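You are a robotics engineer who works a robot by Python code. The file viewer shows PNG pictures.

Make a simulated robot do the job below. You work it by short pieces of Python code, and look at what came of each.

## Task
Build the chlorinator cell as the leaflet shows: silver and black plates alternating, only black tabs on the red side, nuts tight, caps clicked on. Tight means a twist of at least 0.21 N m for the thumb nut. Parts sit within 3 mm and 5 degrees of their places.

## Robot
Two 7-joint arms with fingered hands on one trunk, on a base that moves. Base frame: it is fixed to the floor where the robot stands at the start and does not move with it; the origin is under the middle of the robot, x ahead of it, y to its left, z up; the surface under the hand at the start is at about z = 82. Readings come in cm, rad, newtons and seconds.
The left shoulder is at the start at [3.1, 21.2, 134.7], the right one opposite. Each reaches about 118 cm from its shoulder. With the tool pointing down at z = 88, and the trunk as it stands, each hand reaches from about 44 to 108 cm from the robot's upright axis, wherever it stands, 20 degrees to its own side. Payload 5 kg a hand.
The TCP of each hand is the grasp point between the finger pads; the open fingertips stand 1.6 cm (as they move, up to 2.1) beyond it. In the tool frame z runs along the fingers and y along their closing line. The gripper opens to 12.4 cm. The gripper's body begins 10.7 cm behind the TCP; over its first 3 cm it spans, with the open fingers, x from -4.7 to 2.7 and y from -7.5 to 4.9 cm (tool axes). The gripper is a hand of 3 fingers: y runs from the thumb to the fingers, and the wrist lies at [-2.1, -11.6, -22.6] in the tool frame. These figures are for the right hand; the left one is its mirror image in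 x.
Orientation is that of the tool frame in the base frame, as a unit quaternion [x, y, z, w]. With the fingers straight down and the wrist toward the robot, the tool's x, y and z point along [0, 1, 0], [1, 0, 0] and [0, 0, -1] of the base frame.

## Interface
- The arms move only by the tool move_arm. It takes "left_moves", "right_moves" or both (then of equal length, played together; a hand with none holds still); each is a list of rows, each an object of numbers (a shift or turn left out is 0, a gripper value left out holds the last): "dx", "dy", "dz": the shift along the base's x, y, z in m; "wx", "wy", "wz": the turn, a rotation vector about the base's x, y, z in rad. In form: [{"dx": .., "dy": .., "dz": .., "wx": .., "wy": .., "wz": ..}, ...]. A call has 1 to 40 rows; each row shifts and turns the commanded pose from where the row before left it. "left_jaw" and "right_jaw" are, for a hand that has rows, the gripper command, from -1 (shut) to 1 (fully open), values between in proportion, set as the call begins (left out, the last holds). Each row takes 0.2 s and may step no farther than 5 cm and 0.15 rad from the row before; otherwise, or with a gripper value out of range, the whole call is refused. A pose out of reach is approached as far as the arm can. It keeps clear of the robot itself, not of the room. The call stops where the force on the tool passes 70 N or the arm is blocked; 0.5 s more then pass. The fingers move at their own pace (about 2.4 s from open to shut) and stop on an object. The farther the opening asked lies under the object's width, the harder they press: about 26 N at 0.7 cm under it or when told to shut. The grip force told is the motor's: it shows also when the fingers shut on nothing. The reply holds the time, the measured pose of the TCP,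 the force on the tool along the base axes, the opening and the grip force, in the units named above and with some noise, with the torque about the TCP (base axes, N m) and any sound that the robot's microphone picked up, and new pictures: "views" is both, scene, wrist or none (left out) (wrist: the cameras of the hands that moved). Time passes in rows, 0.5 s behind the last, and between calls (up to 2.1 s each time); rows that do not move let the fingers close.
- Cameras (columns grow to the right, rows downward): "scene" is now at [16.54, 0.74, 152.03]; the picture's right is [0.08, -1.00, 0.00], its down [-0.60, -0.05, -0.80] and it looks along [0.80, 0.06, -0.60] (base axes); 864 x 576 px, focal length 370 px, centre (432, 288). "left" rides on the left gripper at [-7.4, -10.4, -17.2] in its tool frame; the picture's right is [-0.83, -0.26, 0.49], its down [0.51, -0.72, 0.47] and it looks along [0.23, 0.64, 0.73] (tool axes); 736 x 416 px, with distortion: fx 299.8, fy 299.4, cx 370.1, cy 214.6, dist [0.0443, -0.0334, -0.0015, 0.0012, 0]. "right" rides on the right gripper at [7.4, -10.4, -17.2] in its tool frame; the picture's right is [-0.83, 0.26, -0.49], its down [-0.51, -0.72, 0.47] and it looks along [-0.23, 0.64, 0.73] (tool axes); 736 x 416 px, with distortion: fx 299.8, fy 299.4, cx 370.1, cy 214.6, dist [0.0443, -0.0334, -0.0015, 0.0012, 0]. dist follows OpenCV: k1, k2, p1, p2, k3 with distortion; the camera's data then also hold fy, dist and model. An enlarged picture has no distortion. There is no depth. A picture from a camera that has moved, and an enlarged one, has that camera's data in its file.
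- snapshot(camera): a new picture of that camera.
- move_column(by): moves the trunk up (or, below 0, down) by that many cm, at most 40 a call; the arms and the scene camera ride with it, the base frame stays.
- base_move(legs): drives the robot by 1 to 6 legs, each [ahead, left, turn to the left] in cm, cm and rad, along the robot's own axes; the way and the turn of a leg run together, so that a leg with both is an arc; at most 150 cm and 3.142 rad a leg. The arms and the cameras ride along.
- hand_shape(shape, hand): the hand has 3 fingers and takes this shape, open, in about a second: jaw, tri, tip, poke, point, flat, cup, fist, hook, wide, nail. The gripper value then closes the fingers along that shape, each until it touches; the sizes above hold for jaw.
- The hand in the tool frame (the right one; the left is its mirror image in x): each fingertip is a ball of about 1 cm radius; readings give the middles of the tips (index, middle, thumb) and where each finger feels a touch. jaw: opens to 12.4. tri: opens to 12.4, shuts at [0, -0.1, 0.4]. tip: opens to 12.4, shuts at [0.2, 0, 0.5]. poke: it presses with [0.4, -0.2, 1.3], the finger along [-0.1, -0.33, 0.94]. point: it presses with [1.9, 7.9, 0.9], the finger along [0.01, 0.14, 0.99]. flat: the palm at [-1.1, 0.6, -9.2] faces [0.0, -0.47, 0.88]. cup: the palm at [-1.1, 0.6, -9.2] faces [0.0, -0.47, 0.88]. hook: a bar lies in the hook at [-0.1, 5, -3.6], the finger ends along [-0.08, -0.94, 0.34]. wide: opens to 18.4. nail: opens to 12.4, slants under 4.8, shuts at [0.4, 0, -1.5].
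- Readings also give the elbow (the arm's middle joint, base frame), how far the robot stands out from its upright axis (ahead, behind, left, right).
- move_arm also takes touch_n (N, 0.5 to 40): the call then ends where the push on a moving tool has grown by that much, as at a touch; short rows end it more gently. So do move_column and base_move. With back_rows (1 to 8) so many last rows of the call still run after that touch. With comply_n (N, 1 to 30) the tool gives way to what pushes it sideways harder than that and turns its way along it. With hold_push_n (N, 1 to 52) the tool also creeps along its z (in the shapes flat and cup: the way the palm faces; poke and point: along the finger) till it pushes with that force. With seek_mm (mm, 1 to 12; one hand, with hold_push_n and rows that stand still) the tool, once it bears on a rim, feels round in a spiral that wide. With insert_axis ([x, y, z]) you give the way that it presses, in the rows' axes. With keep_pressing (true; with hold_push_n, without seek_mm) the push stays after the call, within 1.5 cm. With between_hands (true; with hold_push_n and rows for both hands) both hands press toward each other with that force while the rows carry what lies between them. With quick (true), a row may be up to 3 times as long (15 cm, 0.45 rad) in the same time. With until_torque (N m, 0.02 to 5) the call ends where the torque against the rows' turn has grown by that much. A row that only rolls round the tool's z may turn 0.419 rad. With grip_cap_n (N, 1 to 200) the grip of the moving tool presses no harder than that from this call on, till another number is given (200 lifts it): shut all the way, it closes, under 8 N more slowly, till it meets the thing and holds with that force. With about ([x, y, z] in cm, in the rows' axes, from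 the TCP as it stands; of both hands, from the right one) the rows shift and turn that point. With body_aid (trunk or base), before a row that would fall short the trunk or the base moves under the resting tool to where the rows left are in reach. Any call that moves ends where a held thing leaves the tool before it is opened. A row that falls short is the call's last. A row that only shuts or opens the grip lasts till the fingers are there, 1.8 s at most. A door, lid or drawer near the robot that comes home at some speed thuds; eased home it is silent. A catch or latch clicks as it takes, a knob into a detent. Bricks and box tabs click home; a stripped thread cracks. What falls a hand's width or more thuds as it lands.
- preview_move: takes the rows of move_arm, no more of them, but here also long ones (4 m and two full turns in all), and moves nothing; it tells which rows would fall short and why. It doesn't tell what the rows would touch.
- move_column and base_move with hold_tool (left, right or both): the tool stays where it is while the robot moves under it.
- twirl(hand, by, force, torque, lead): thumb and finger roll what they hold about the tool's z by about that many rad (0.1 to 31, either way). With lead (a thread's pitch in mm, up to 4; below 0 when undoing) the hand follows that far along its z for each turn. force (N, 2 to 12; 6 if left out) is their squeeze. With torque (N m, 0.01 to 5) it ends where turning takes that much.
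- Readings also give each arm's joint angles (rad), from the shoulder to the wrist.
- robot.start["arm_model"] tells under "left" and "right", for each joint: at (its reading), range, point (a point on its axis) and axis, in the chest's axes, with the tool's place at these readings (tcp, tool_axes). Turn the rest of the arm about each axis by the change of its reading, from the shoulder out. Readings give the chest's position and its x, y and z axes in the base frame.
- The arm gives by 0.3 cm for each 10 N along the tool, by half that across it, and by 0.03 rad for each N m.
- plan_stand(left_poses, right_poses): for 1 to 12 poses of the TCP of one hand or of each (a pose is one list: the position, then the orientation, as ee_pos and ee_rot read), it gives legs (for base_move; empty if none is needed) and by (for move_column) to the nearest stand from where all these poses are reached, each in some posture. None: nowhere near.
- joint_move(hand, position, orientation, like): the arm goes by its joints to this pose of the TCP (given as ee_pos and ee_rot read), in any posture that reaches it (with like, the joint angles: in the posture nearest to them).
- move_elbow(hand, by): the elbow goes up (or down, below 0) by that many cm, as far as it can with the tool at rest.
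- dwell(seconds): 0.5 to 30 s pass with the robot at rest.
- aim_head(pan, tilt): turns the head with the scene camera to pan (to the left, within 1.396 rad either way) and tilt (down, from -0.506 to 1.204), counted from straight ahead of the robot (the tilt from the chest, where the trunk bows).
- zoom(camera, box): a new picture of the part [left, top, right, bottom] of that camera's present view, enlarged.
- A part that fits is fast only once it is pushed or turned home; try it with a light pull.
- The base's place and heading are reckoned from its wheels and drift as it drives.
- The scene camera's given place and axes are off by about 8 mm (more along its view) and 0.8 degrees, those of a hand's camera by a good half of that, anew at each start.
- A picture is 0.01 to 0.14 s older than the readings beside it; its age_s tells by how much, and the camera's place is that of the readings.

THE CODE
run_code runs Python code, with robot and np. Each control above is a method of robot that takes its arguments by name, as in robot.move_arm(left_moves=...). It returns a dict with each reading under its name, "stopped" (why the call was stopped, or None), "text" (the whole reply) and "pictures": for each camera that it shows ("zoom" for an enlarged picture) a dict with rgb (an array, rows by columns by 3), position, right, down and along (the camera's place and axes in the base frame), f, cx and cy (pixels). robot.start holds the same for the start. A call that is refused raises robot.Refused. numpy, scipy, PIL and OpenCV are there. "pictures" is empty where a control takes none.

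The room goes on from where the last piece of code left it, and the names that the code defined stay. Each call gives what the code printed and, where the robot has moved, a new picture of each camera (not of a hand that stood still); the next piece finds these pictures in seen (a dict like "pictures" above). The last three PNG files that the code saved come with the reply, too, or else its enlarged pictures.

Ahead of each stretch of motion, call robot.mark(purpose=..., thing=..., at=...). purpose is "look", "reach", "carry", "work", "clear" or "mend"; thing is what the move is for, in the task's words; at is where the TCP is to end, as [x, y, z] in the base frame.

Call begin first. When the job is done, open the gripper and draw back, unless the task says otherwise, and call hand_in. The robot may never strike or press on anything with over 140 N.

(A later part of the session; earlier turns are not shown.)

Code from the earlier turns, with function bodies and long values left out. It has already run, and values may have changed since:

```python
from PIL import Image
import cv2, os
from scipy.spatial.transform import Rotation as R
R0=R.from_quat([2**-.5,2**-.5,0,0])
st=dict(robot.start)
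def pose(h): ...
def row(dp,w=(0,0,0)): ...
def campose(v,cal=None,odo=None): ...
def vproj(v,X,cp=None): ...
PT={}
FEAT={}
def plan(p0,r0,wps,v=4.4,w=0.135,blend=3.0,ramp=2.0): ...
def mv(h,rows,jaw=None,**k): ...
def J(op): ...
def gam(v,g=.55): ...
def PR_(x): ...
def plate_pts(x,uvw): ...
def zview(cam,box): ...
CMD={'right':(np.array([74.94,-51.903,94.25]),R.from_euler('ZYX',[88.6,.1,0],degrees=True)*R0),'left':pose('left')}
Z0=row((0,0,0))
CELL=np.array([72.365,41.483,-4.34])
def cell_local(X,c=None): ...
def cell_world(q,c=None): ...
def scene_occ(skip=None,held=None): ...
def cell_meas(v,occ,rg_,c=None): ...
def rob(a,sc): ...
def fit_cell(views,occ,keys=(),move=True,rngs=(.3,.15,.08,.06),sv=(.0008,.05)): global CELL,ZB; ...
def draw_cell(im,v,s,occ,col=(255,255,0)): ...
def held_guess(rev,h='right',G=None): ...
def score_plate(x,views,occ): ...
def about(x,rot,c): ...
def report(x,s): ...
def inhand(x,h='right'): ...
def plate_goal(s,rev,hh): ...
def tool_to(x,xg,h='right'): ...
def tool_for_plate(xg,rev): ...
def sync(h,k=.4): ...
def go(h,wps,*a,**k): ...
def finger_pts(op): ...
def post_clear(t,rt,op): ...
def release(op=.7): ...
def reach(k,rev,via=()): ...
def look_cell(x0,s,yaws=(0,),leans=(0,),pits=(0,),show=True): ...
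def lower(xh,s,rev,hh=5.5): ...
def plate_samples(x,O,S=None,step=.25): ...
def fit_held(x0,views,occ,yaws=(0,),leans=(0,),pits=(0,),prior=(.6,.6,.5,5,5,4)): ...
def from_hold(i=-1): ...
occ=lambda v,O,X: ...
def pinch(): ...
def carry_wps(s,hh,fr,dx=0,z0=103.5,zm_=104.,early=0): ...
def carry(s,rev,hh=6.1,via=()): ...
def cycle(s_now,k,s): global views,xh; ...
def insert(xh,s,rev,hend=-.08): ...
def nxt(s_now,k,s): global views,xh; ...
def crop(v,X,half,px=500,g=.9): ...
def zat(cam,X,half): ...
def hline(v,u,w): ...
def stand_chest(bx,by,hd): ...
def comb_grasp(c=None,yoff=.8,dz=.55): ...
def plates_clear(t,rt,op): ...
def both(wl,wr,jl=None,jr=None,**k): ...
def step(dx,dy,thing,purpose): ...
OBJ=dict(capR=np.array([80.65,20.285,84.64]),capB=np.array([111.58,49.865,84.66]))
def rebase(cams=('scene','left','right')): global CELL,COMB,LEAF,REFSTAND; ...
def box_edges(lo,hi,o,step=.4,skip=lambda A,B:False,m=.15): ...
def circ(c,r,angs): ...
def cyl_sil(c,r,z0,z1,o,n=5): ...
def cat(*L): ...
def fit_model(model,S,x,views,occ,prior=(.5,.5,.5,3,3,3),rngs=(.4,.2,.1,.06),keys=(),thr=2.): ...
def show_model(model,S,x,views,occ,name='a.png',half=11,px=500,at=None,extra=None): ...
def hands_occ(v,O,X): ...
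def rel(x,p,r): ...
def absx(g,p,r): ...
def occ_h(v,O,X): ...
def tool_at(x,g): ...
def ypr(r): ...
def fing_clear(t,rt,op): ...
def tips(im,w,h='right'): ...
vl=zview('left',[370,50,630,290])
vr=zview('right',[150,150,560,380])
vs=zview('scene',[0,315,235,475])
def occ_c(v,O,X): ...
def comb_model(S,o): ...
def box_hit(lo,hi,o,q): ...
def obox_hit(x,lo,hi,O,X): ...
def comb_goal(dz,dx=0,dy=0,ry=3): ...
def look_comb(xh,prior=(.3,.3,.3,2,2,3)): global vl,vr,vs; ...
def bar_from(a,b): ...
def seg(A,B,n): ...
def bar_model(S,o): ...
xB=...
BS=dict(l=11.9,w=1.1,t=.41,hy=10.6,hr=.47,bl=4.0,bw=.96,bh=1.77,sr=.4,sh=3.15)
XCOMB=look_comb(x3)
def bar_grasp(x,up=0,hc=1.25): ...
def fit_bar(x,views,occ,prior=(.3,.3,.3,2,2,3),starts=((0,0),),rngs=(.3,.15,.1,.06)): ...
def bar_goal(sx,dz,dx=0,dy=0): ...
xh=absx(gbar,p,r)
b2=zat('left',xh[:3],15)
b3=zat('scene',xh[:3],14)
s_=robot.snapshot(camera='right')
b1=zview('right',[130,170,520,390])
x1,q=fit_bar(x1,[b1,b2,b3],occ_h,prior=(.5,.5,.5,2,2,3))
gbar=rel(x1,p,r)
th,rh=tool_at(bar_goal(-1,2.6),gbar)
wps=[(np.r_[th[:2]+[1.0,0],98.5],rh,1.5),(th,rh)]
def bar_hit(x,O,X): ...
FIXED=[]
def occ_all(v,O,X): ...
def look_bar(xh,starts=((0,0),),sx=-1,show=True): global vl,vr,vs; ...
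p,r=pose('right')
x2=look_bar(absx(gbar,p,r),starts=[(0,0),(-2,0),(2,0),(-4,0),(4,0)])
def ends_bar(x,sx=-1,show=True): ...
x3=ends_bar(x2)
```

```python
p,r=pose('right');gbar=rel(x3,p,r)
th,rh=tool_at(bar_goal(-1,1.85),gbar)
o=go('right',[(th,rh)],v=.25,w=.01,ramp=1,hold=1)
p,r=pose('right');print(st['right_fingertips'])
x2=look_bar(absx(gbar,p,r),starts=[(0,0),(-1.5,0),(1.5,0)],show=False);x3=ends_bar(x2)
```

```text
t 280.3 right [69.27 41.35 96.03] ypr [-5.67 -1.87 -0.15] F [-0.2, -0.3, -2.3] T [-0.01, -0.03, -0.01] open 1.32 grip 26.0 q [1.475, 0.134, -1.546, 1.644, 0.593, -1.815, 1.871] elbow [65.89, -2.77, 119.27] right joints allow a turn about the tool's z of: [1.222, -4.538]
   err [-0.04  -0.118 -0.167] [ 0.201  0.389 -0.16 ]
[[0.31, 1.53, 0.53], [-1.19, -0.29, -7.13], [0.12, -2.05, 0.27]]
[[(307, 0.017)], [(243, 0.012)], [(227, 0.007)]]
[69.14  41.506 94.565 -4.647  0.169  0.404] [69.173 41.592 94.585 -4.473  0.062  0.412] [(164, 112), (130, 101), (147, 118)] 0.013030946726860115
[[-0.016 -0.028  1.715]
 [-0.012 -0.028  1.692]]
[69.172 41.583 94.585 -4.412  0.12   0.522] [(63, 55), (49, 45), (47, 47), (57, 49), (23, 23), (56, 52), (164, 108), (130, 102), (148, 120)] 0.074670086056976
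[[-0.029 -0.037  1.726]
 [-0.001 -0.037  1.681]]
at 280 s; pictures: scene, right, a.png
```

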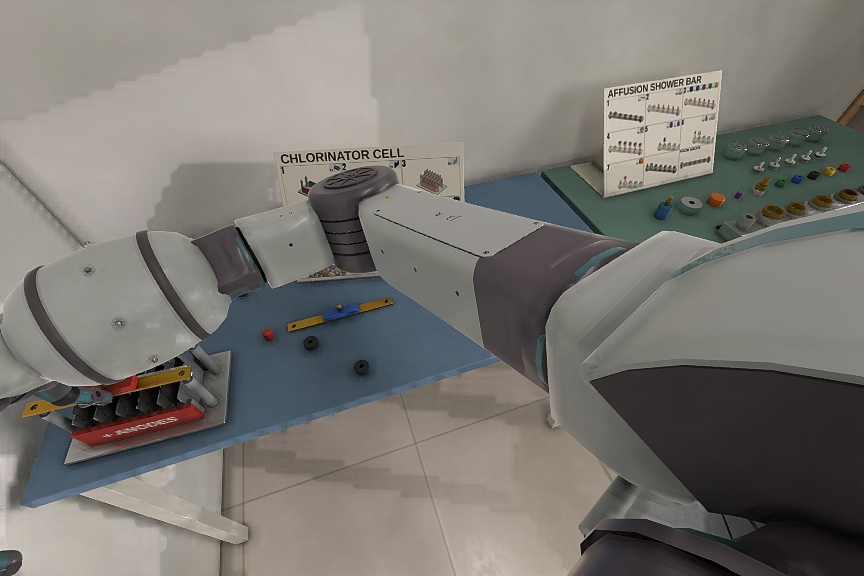

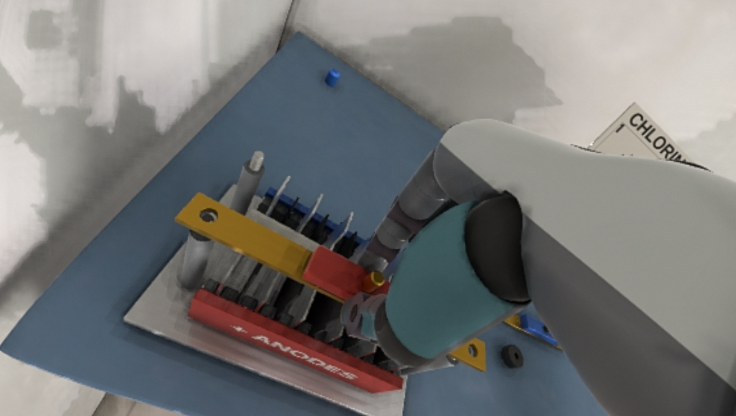

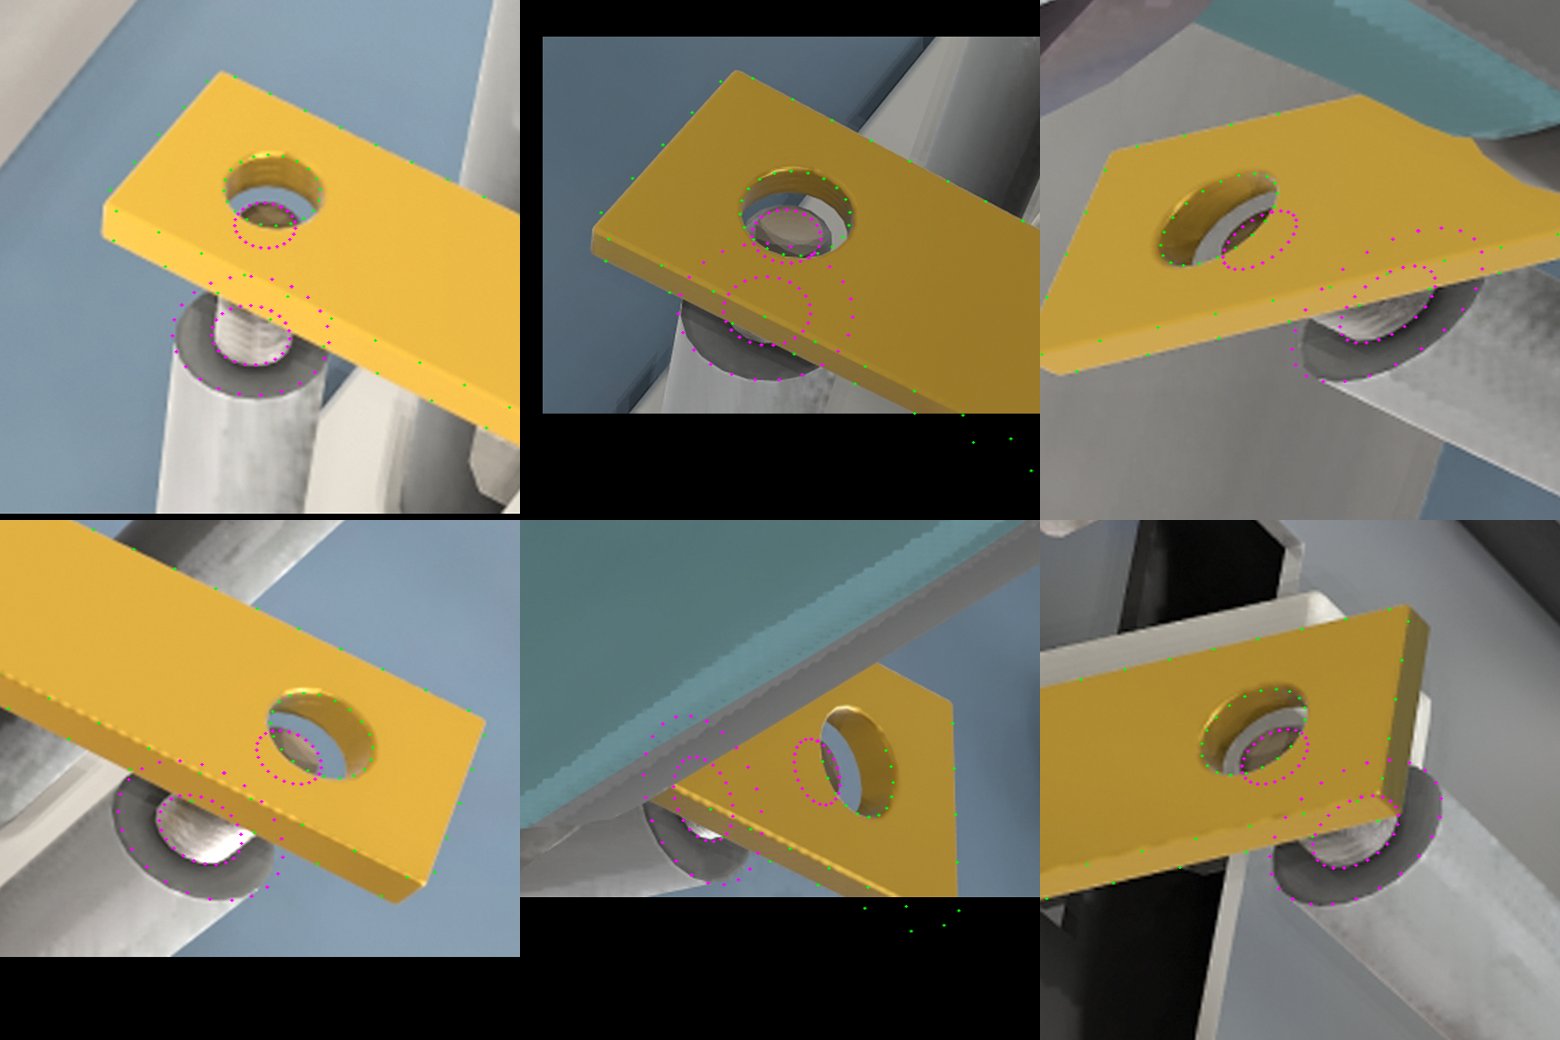

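```python
p,r=CMD['right'];p0,r0=pose('right');gbar=rel(x3,p0,r0)
robot.mark(purpose='carry',thing='red bar',at=(p0+[0,0,-1.7]).tolist())
o=go('right',[(p+[0.01,.04,-1.95],r)],v=.3,ramp=1,touch_n=5)
p,r=pose('right');print(st['right_fingertips'])
x2=look_bar(absx(gbar,p,r),starts=[(0,0),(0,2),(0,-2)],show=False);x3=ends_bar(x2)
```

```text
t 282.1 right [69.37 41.57 94.45] ypr [-5.51 -2.04 -0.31] F [-0.7, 0.0, -0.2] T [-0.04, 0.0, -0.02] open 1.34 grip 25.9 q [1.463, 0.129, -1.566, 1.623, 0.581, -1.791, 1.878] elbow [65.53, -2.53, 118.64] right joints allow a turn about the tool's z of: [1.222, -4.538]
   err [0.064 0.103 0.261] [-0.042  0.099  0.056]
[[0.31, 1.53, 0.53], [-1.19, -0.29, -7.13], [0.09, -2.12, 0.33]]
[[(297, 0.015)], [(237, 0.011)], [(204, 0.007)]]
[69.275 41.798 93.004 -4.252 -0.04   0.356] [69.25  41.741 92.85  -4.327 -0.219  0.663] [(140, 90), (115, 92), (128, 109)] 0.15913774872842534
[[ 0.021  0.127 -0.072]
 [ 0.08   0.128  0.009]]
[69.279 41.747 92.814 -4.183 -0.052  0.455] [(45, 36), (40, 35), (38, 35), (46, 45), (10, 9), (55, 47), (139, 95), (112, 83), (130, 101)] 0.3037112722528059
[[ 0.022  0.135 -0.077]
 [ 0.135  0.136 -0.058]]
at 282 s; pictures: scene, right, a.png
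```

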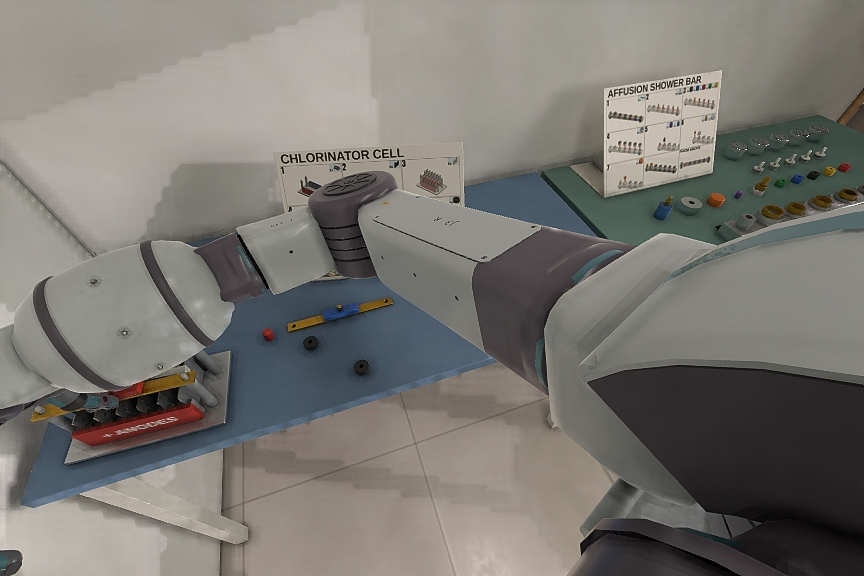

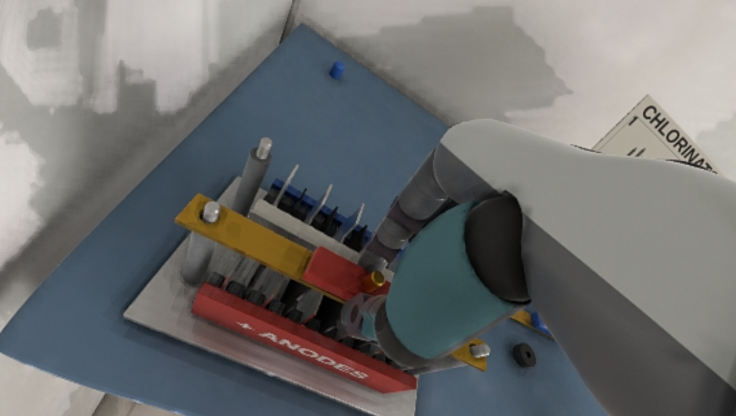

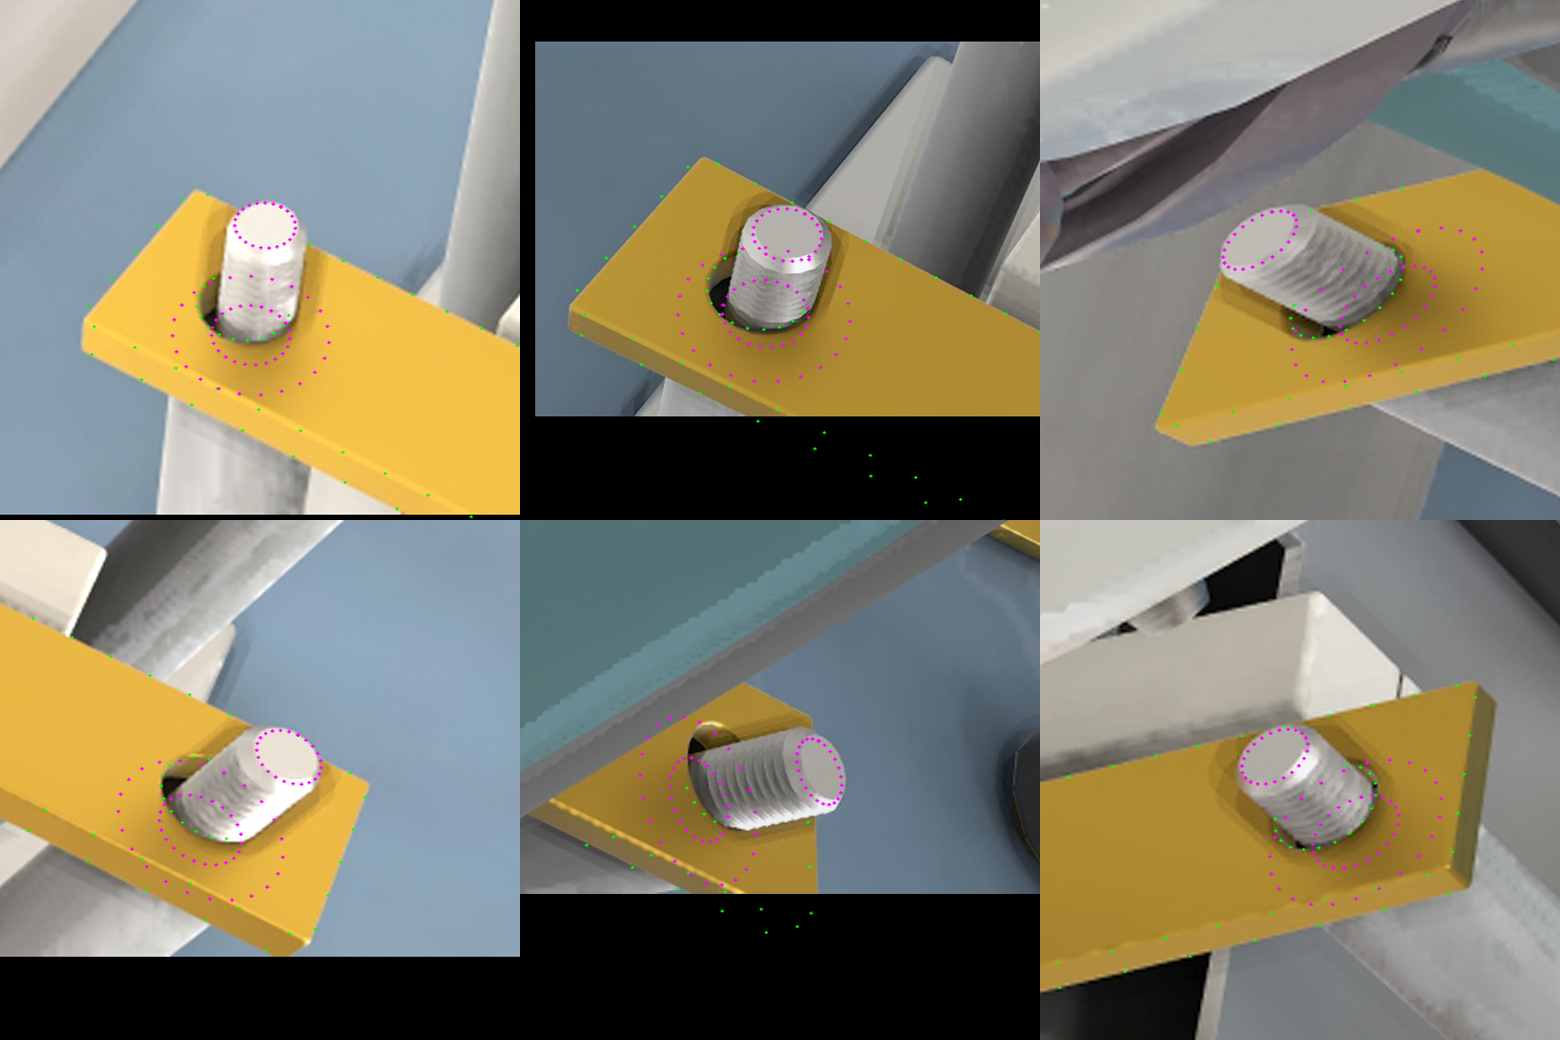

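```python
XRED=x3.copy();FIXED=[XRED]
def bar_grasp(x,up=0,hc=1.25,off=2.5):
    rt=R.from_euler('ZYX',[x[3]-off,-2.5,0],degrees=True)*R0
    return plate_pts(x,[0,0,hc+up])-rt.apply([.2,-.12,.4]),rt
tg,rg=bar_grasp(xB);p,r=CMD['right']
wps=[(p+[0,0,5.2],r,1.5),(np.array([76,22,99.]),R.concatenate([r,rg]).mean(),5),(tg+[0,0,9],rg,4),(tg+[0,0,3.3],rg)]
rows=go('right',wps+[(tg,rg)],dry=True)
robot.mark(purpose='clear',thing='red bar',at=(p+[0,0,5]).tolist())
o=mv('right',[row([0,0,.15],[0,0,0]),Z0]+plan(p,r,[(p+[0,0,3.2],r)],v=1.6,ramp=1),J(3.6));CMD['right']=(p+[0,0,3.35],r)
x2=look_bar(XRED,show=True)
```

```text
15 every row is in reach
right fingertips at the last pose, as now bent (base frame): [[83.1, 4.1, 83.4], [80.8, 2.7, 90.9], [79.4, 4.1, 83.5]]
t 283.7 right [69.33 41.59 97.57] ypr [-5.51 -2.04 -0.31] F [0.2, 1.0, 0.2] T [0.0, 0.02, 0.04] open 3.55 grip 0.0 q [1.496, 0.131, -1.538, 1.649, 0.613, -1.827, 1.868] elbow [66.35, -2.6, 120.11] right joints allow a turn about the tool's z of: [1.222, -4.538]
[[(303, 0.016)], [(207, 0.012)], [(229, 0.007)]]
[69.279 41.747 92.814 -4.183 -0.052  0.455] [69.394 41.751 92.815 -4.181  0.19  -1.158] [(0, 0), (15, 10), (12, 8)] 0.30540818242131795
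[[ 0.137  0.148 -0.031]
 [ 0.25   0.149 -0.101]]
at 284 s; pictures: scene, right, a.png
```

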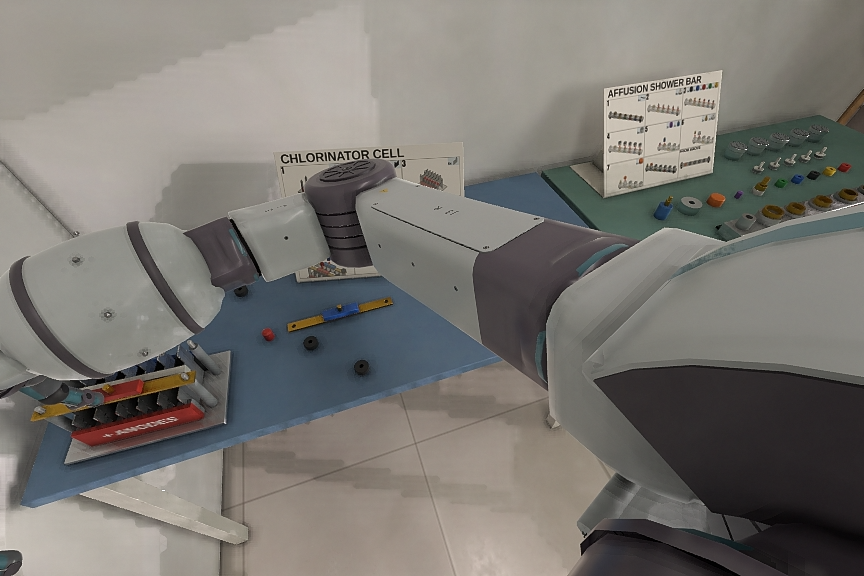

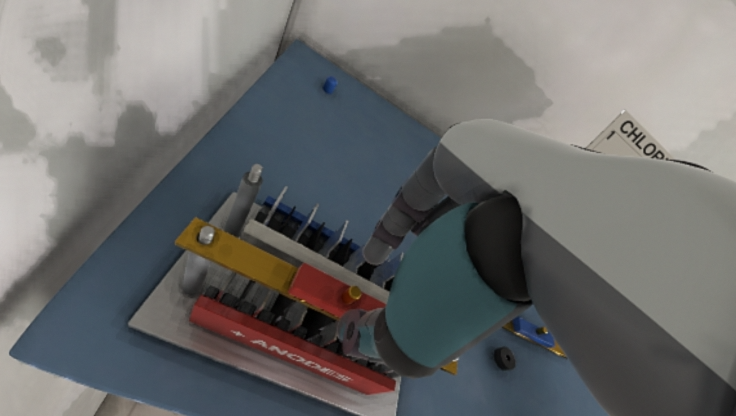

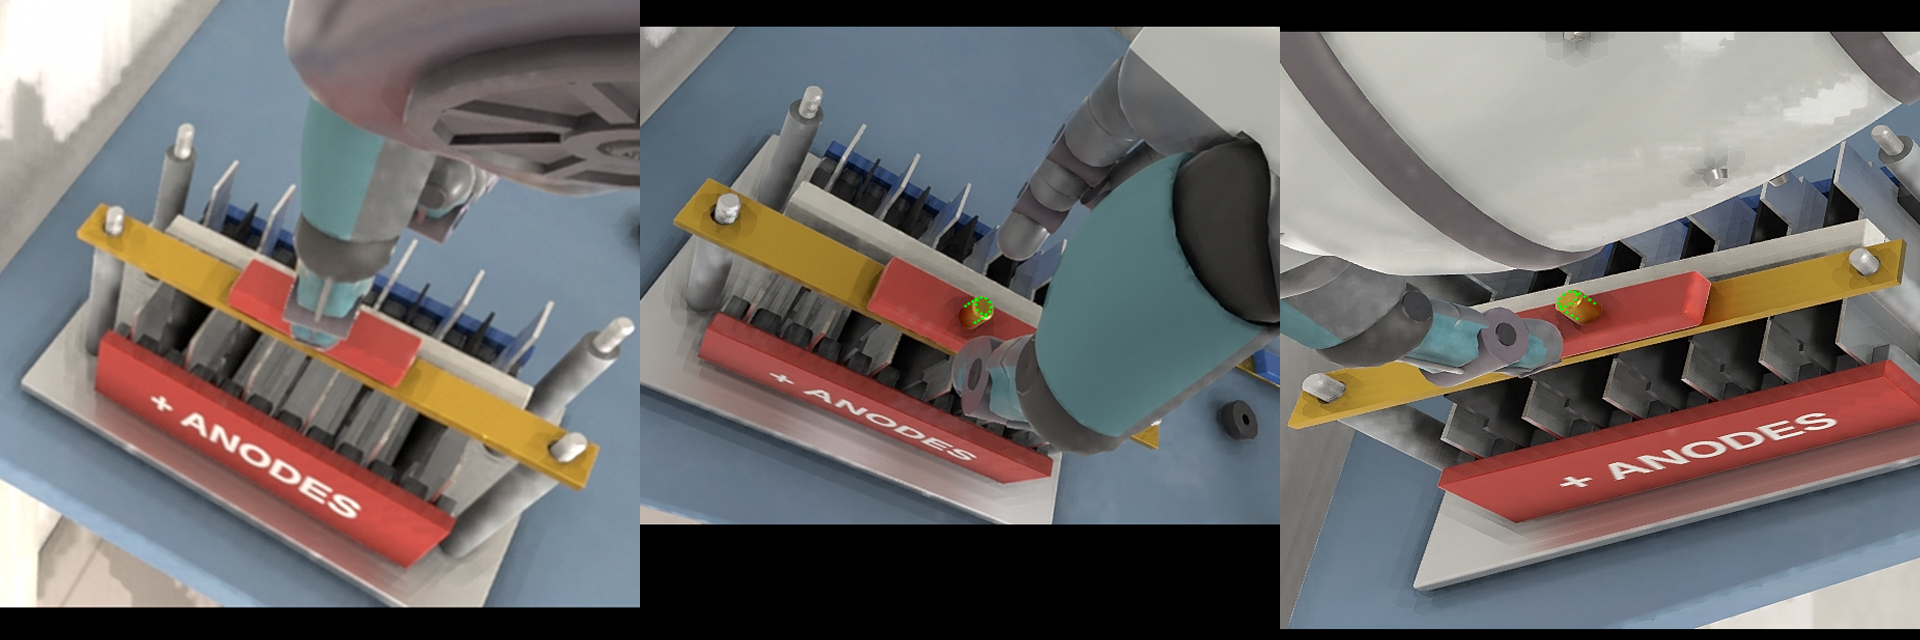

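```python
FIXED=[];XRED,q=fit_bar(XRED,[vl,vr,vs],occ_all);print(XRED,q,cell_local(plate_pts(XRED,[[0,10.6,0],[0,-10.6,0]])));FIXED=[XRED]
p,r=CMD['right']
wps=[(p+[.8,-3,1.6],r,2),(np.array([76,22,99.]),R.concatenate([r,rg]).mean(),5),(tg+[0,0,9],rg,4),(tg+[0,0,3.3],rg)]
robot.mark(purpose='reach',thing='blue bar',at=tg.tolist())
o=go('right',wps,v=4)
b1=zview('right',[130,170,520,390]);b2=zat('left',xB[:3],14)
xB2,q=fit_model(bar_model,dict(BS),xB,[b1],occ_h,prior=(.3,.3,.02,.5,.05,.05),rngs=(.3,.15,.1,.06));print(xB,xB2,q,st['right_fingertips'])
show_model(bar_model,BS,xB2,[b1,b2],occ_h,'a.png',half=13,px=800);
```

```text
[69.291 41.746 92.815 -4.32  -0.08   0.418] [(146, 114), (119, 89), (147, 111)] [[ -3.34   10.735   9.418]
 [ -3.278 -10.465   9.448]]
t 286.9 right [81.54  3.73 87.18] ypr [-3.33 -2.59  0.24] F [-0.7, 0.8, -0.4] T [-0.01, 0.01, 0.02] open 3.55 grip 0.1 q [1.37, 0.927, -1.613, 1.997, 0.445, -1.361, 1.705] elbow [61.79, -39.82, 121.4] right joints allow a turn about the tool's z of: [1.571, -1.222]
   err [ 0.058 -0.189 -0.055] [ 0.231 -0.102  0.262]
[81.392  4.125 82.28  -1.081  0.006 -0.003] [81.311  4.121 82.274 -1.082 -0.005 -0.002] [(125, 94)] [[0.11, 2.76, 0.5], [-1.18, -0.53, -5.7], [-0.06, -2.87, 0.37]]
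at 287 s; pictures: scene, right, a.png
```

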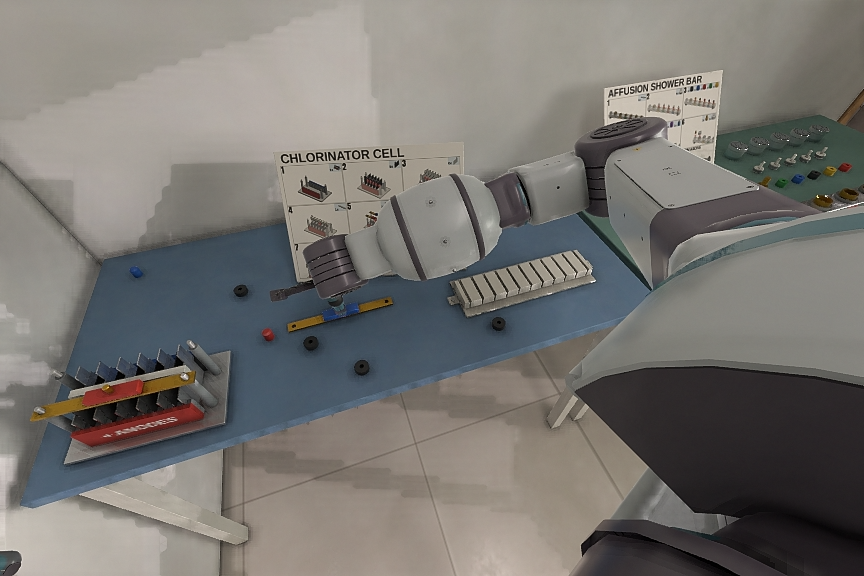

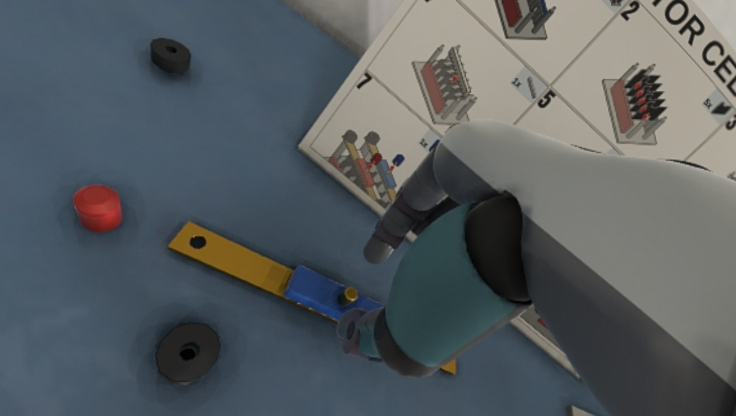

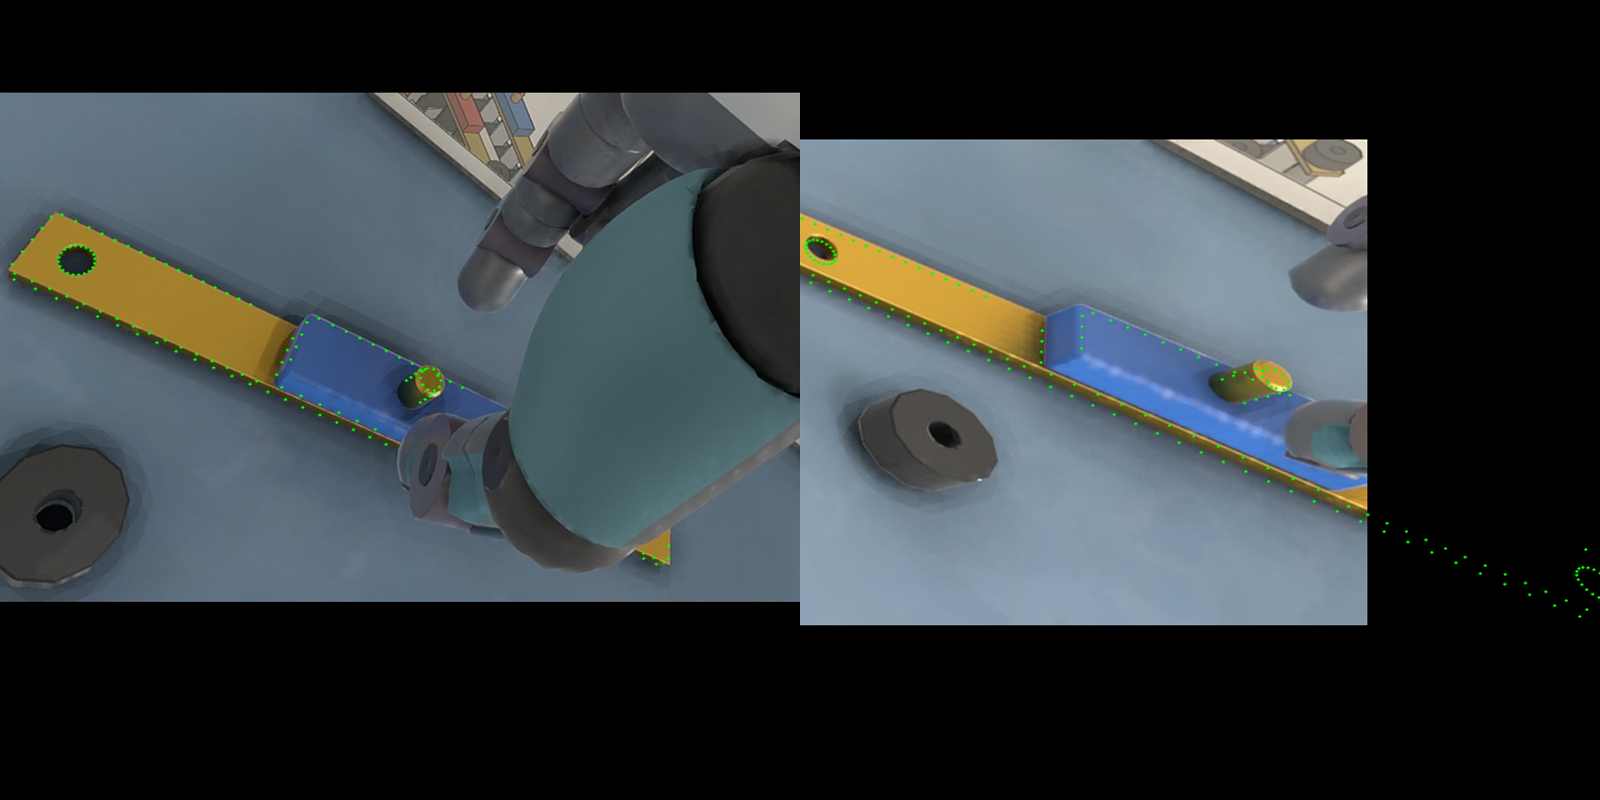

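```python
nv1=zat('right',PT['n2'],3);nv2=zat('left',PT['n2'],3);nv3=zat('scene',PT['n2'],3);nv4=zat('scene',PT['n4'],3);nv5=zat('right',PT['n1'],3);cv1=zat('right',OBJ['capR'],3)
Image.fromarray(np.vstack([np.hstack([gam(crop(v,X-[0,0,.7],2.6,520),.7)['rgb'] for v,X in L]) for L in(((nv1,PT['n2']),(nv2,PT['n2']),(nv3,PT['n2'])),((nv4,PT['n4']),(nv5,PT['n1']),(cv1,OBJ['capR'])))])).save('b.png')
xB=(xB+xB2)/2;tg,rg=bar_grasp(xB,hc=1.3)
o=go('right',[(tg,rg)],v=1.6,ramp=1)
if not o['stopped'] and abs(o['right_contact_force'][2])<4:
    o=mv('right',[Z0]*3,-1)
print(st['right_fingertips'],st.get('right_touch'))
b1=zview('right',[130,170,520,390]);b2=zat('scene',xB[:3],14)
xB2,q=fit_bar(xB,[b1,b2],occ_h,prior=(.2,.2,.1,2,.5,2),starts=[(d,0) for d in(-6,-3,0,3,6,9,12)]);print(xB,xB2,q)
show_model(bar_model,BS,xB2,[b1,b2],occ_h,'a.png',half=13,px=700);
```

```text
t 288.0 right [81.56  3.85 83.93] ypr [-3.33 -2.59  0.24] F [-0.4, -0.3, -1.0] T [0.0, 0.01, 0.0] open 3.55 grip 0.0 q [1.323, 0.902, -1.618, 1.951, 0.4, -1.332, 1.723] elbow [61.41, -38.99, 119.48] right joints allow a turn about the tool's z of: [1.571, -1.222]
   err [ 0.119 -0.067 -0.052] [ 0.231 -0.102  0.262]
t 289.9 right [81.58  3.97 83.73] ypr [-3.33 -2.67  0.16] F [-0.3, -0.6, 0.4] T [0.0, -0.04, -0.02] open 1.48 grip 26.0 q [1.321, 0.902, -1.618, 1.951, 0.398, -1.33, 1.723] elbow [61.41, -38.99, 119.48] right joints allow a turn about the tool's z of: [1.571, -1.222]
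[[0.32, 1.53, 0.5], [-1.23, -0.48, -6.86], [-0.22, -1.98, 0.33]] [[0.3, 0.85, 0.45], None, [0.02, -1.21, 0.25]]
[81.351  4.123 82.277 -1.081  0.001 -0.003] [81.402  4.009 82.239  7.2   -0.252 -0.162] [(91, 63), (163, 157)]
at 290 s; pictures: scene, right, b.png, a.png
```

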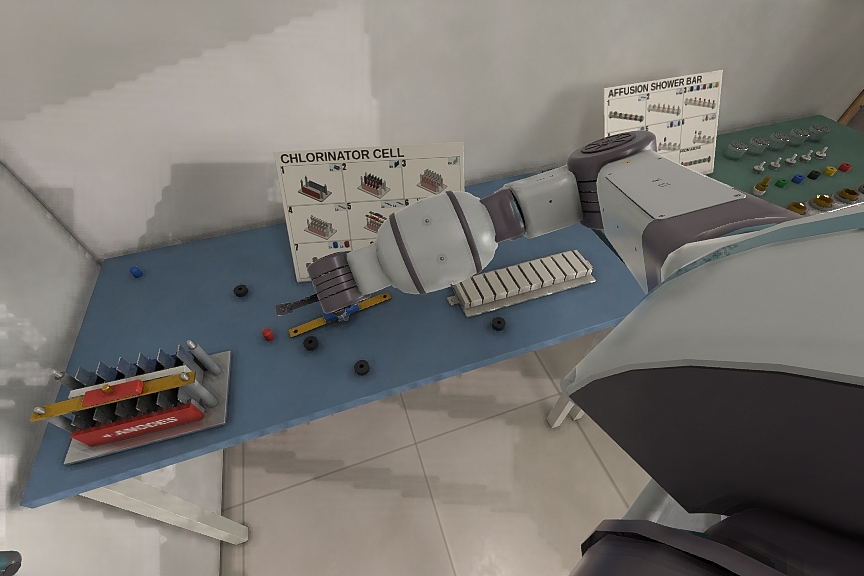

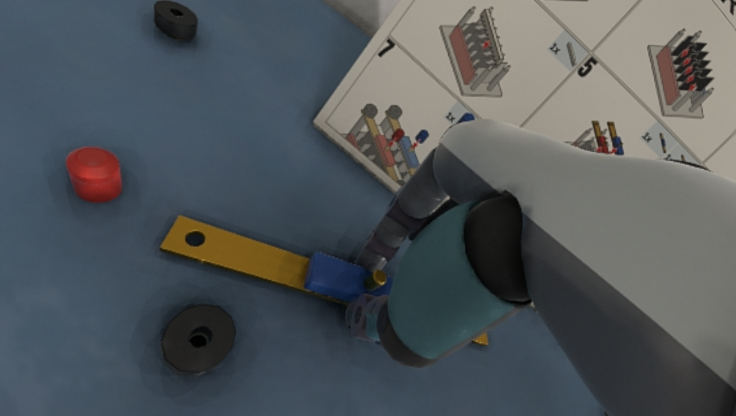

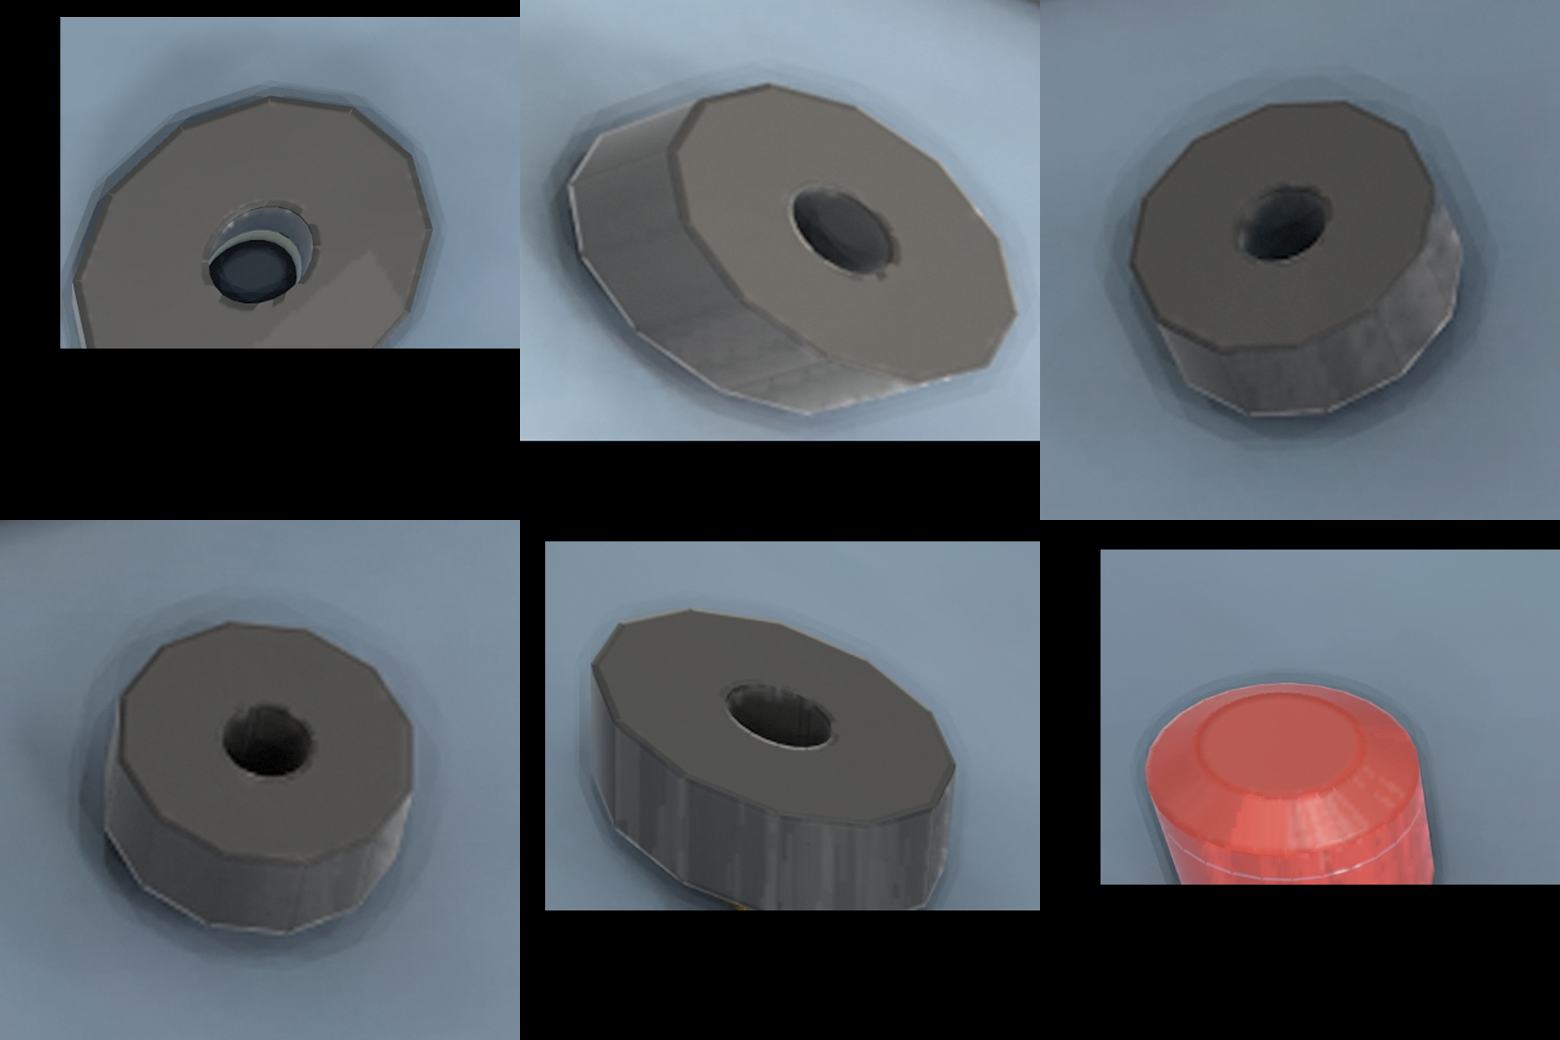

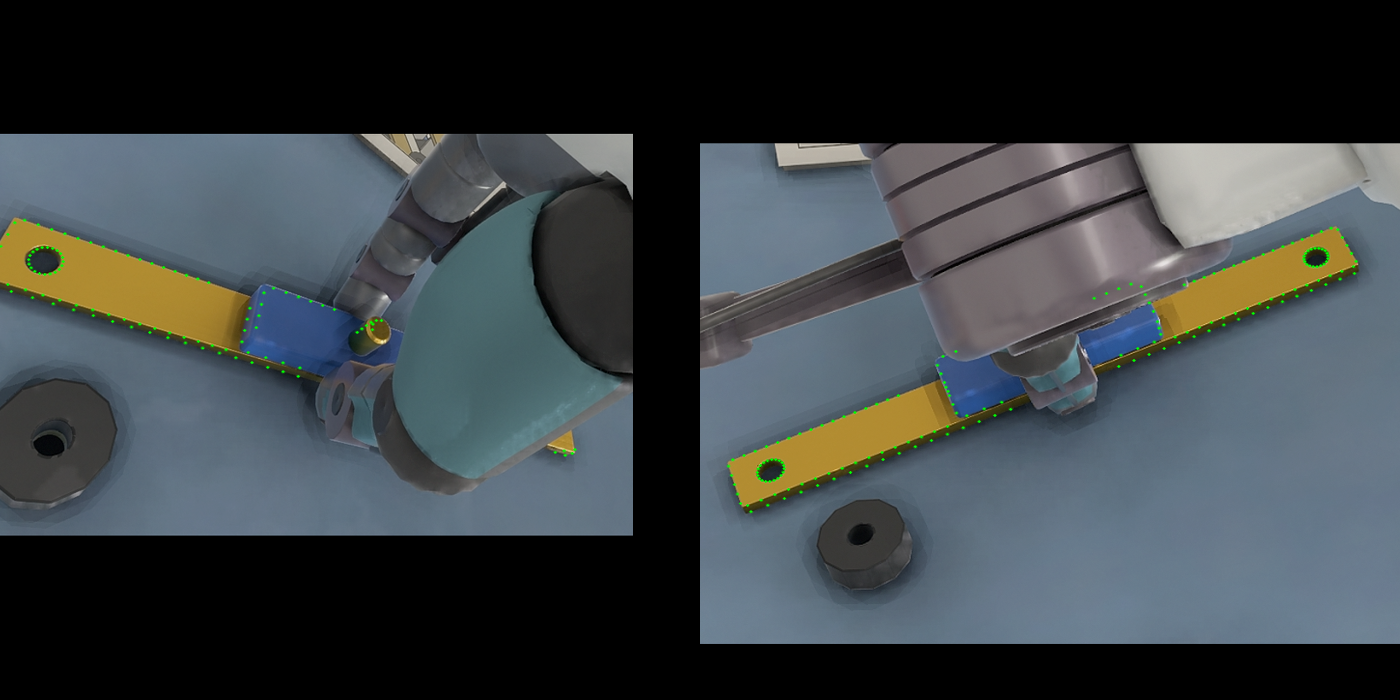

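```python
for k in('bB1','bB2'): FEAT.pop(k,None)
gred=gbar
th,rh=tool_at(bar_goal(1,3.2),gred);p,r=CMD['right']
wps=[(p+[0,0,6],r,3),(np.array([79.5,14,99.5]),r,5),(np.r_[th[:2]+[0,-1.5],99.5],rh,2),(th,rh)]
_=go('right',wps,dry=True)
robot.mark(purpose='carry',thing='blue bar',at=tool_at(bar_goal(1,0),gred)[0].tolist())
o=go('right',wps,v=3.2,ramp=3,hold=2)
p,r=pose('right');print(st['right_fingertips'])
x2=look_bar(absx(gred,p,r),starts=[(d,e) for d in(-3,0,3,6,9,12) for e in(-1,1)],sx=1)
```

```text
13 every row is in reach
right fingertips at the last pose, as now bent (base frame): [[77.6, 41.2, 97.1], [75.1, 39.8, 104.3], [74.0, 40.9, 97.1]]
t 294.0 right [75.9  41.01 97.63] ypr [-6.16 -2.53 -0.27] F [-0.2, 0.1, -2.8] T [-0.04, -0.02, 0.01] open 1.47 grip 26.1 q [1.517, 0.162, -1.525, 1.546, 0.609, -1.735, 1.782] elbow [66.82, -3.87, 121.17] right joints allow a turn about the tool's z of: [1.396, -4.363]
   err [-0.154  0.152  0.102] [-0.024 -0.13  -0.411]
[[0.8, 1.5, 0.47], [-1.3, -0.3, -7.02], [0.47, -1.99, 0.44]]
[[(320, 0.014)], [(102, 0.026)], [(273, 0.006)]]
[75.82  41.239 96.183 -4.898 -0.013 -0.131] [75.805 41.401 96.09  -5.406  0.668 -0.631] [(91, 29), (99, 67), (116, 70)] -0.9193923183828163
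[[-0.018  0.299  3.333]
 [-0.358  0.303  3.086]]
at 294 s; pictures: scene, right, a.png
```

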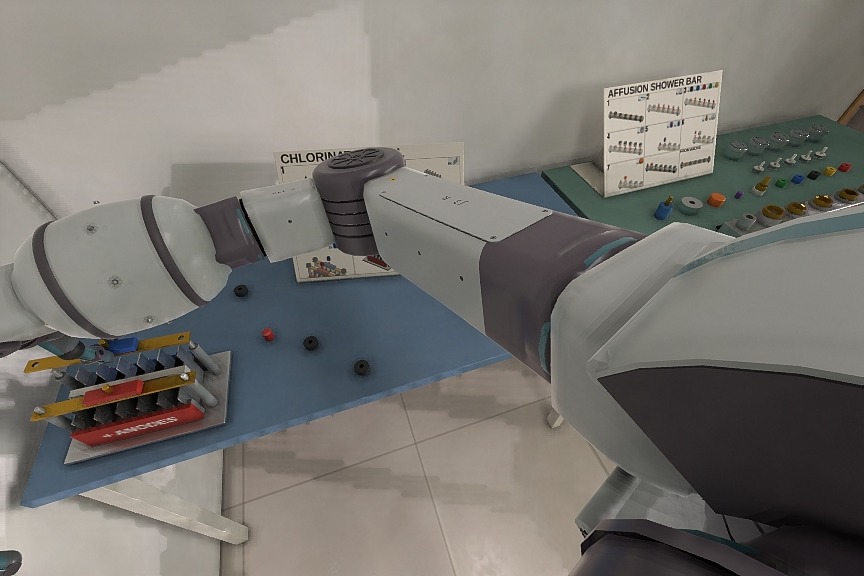

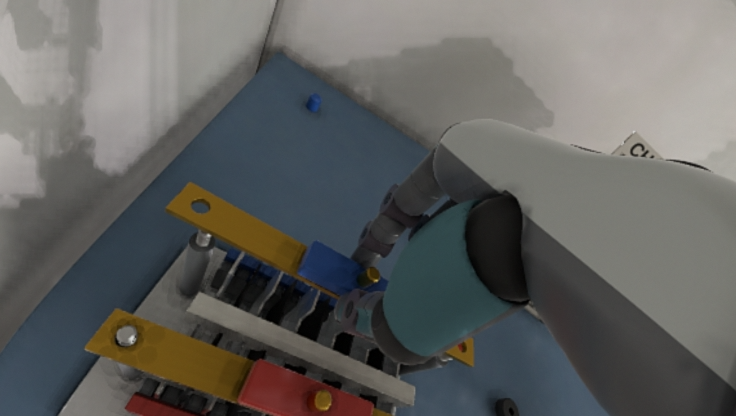

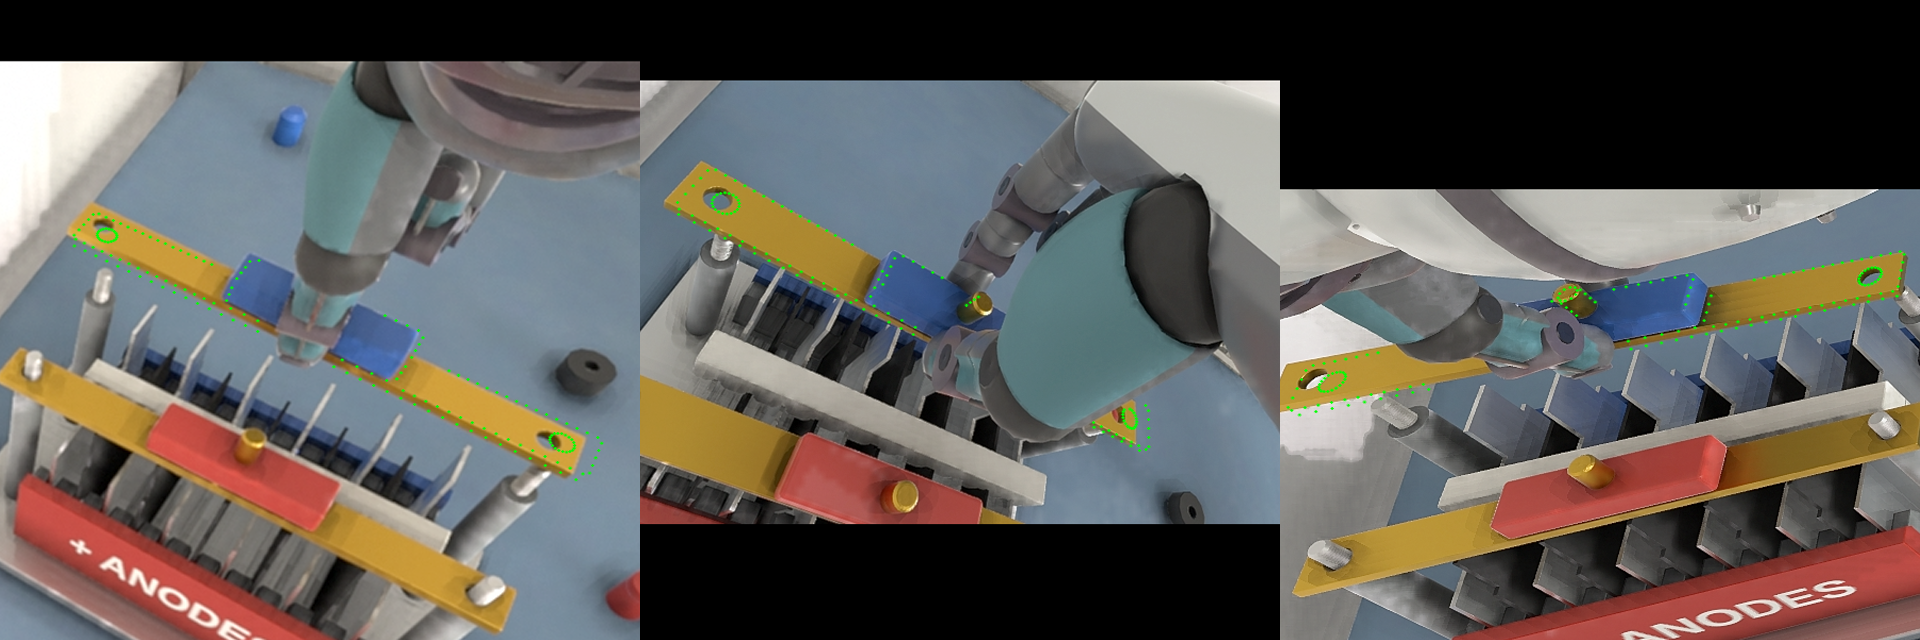

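```python
def fit_bar2(x,views,occ,dys=(0,.4,-.4),drx=(0,2,-2),dyaw=(0,)):
    res=[]
    for a in dys:
        for b in drx:
            for c in dyaw:
                x0=np.array(x,float);x0[:3]+=PR_(x0).apply([0,a,0]);x0[4]+=b;x0[3]+=c
                y,q=fit_model(bar_model,dict(BS),x0,views,occ,prior=(.4,.4,.4,2,2,3),rngs=(.3,.15,.1,.06));res.append((sum(b for a,b in q),y,q))
    b=max(res,key=lambda a:a[0]);return b[1],b[2]
x2,q=fit_bar2(x2,[vl,vr,vs],occ_all,dys=(.3,.5),drx=(1,2));print(x2,q)
x3=ends_bar(x2,1)
```

```text
[75.842 41.716 96.212 -3.075  4.258  0.935] [(168, 102), (96, 42), (141, 96)]
[75.829 41.72  96.221 -3.04   4.304  0.369] [(41, 36), (33, 28), (7, 3), (54, 51), (14, 8), (51, 51), (166, 105), (95, 43), (137, 89)] 1.4462667541633865
[[-0.456  0.587  4.135]
 [ 0.078  0.654  2.544]]
at 294 s; pictures: a.png
```

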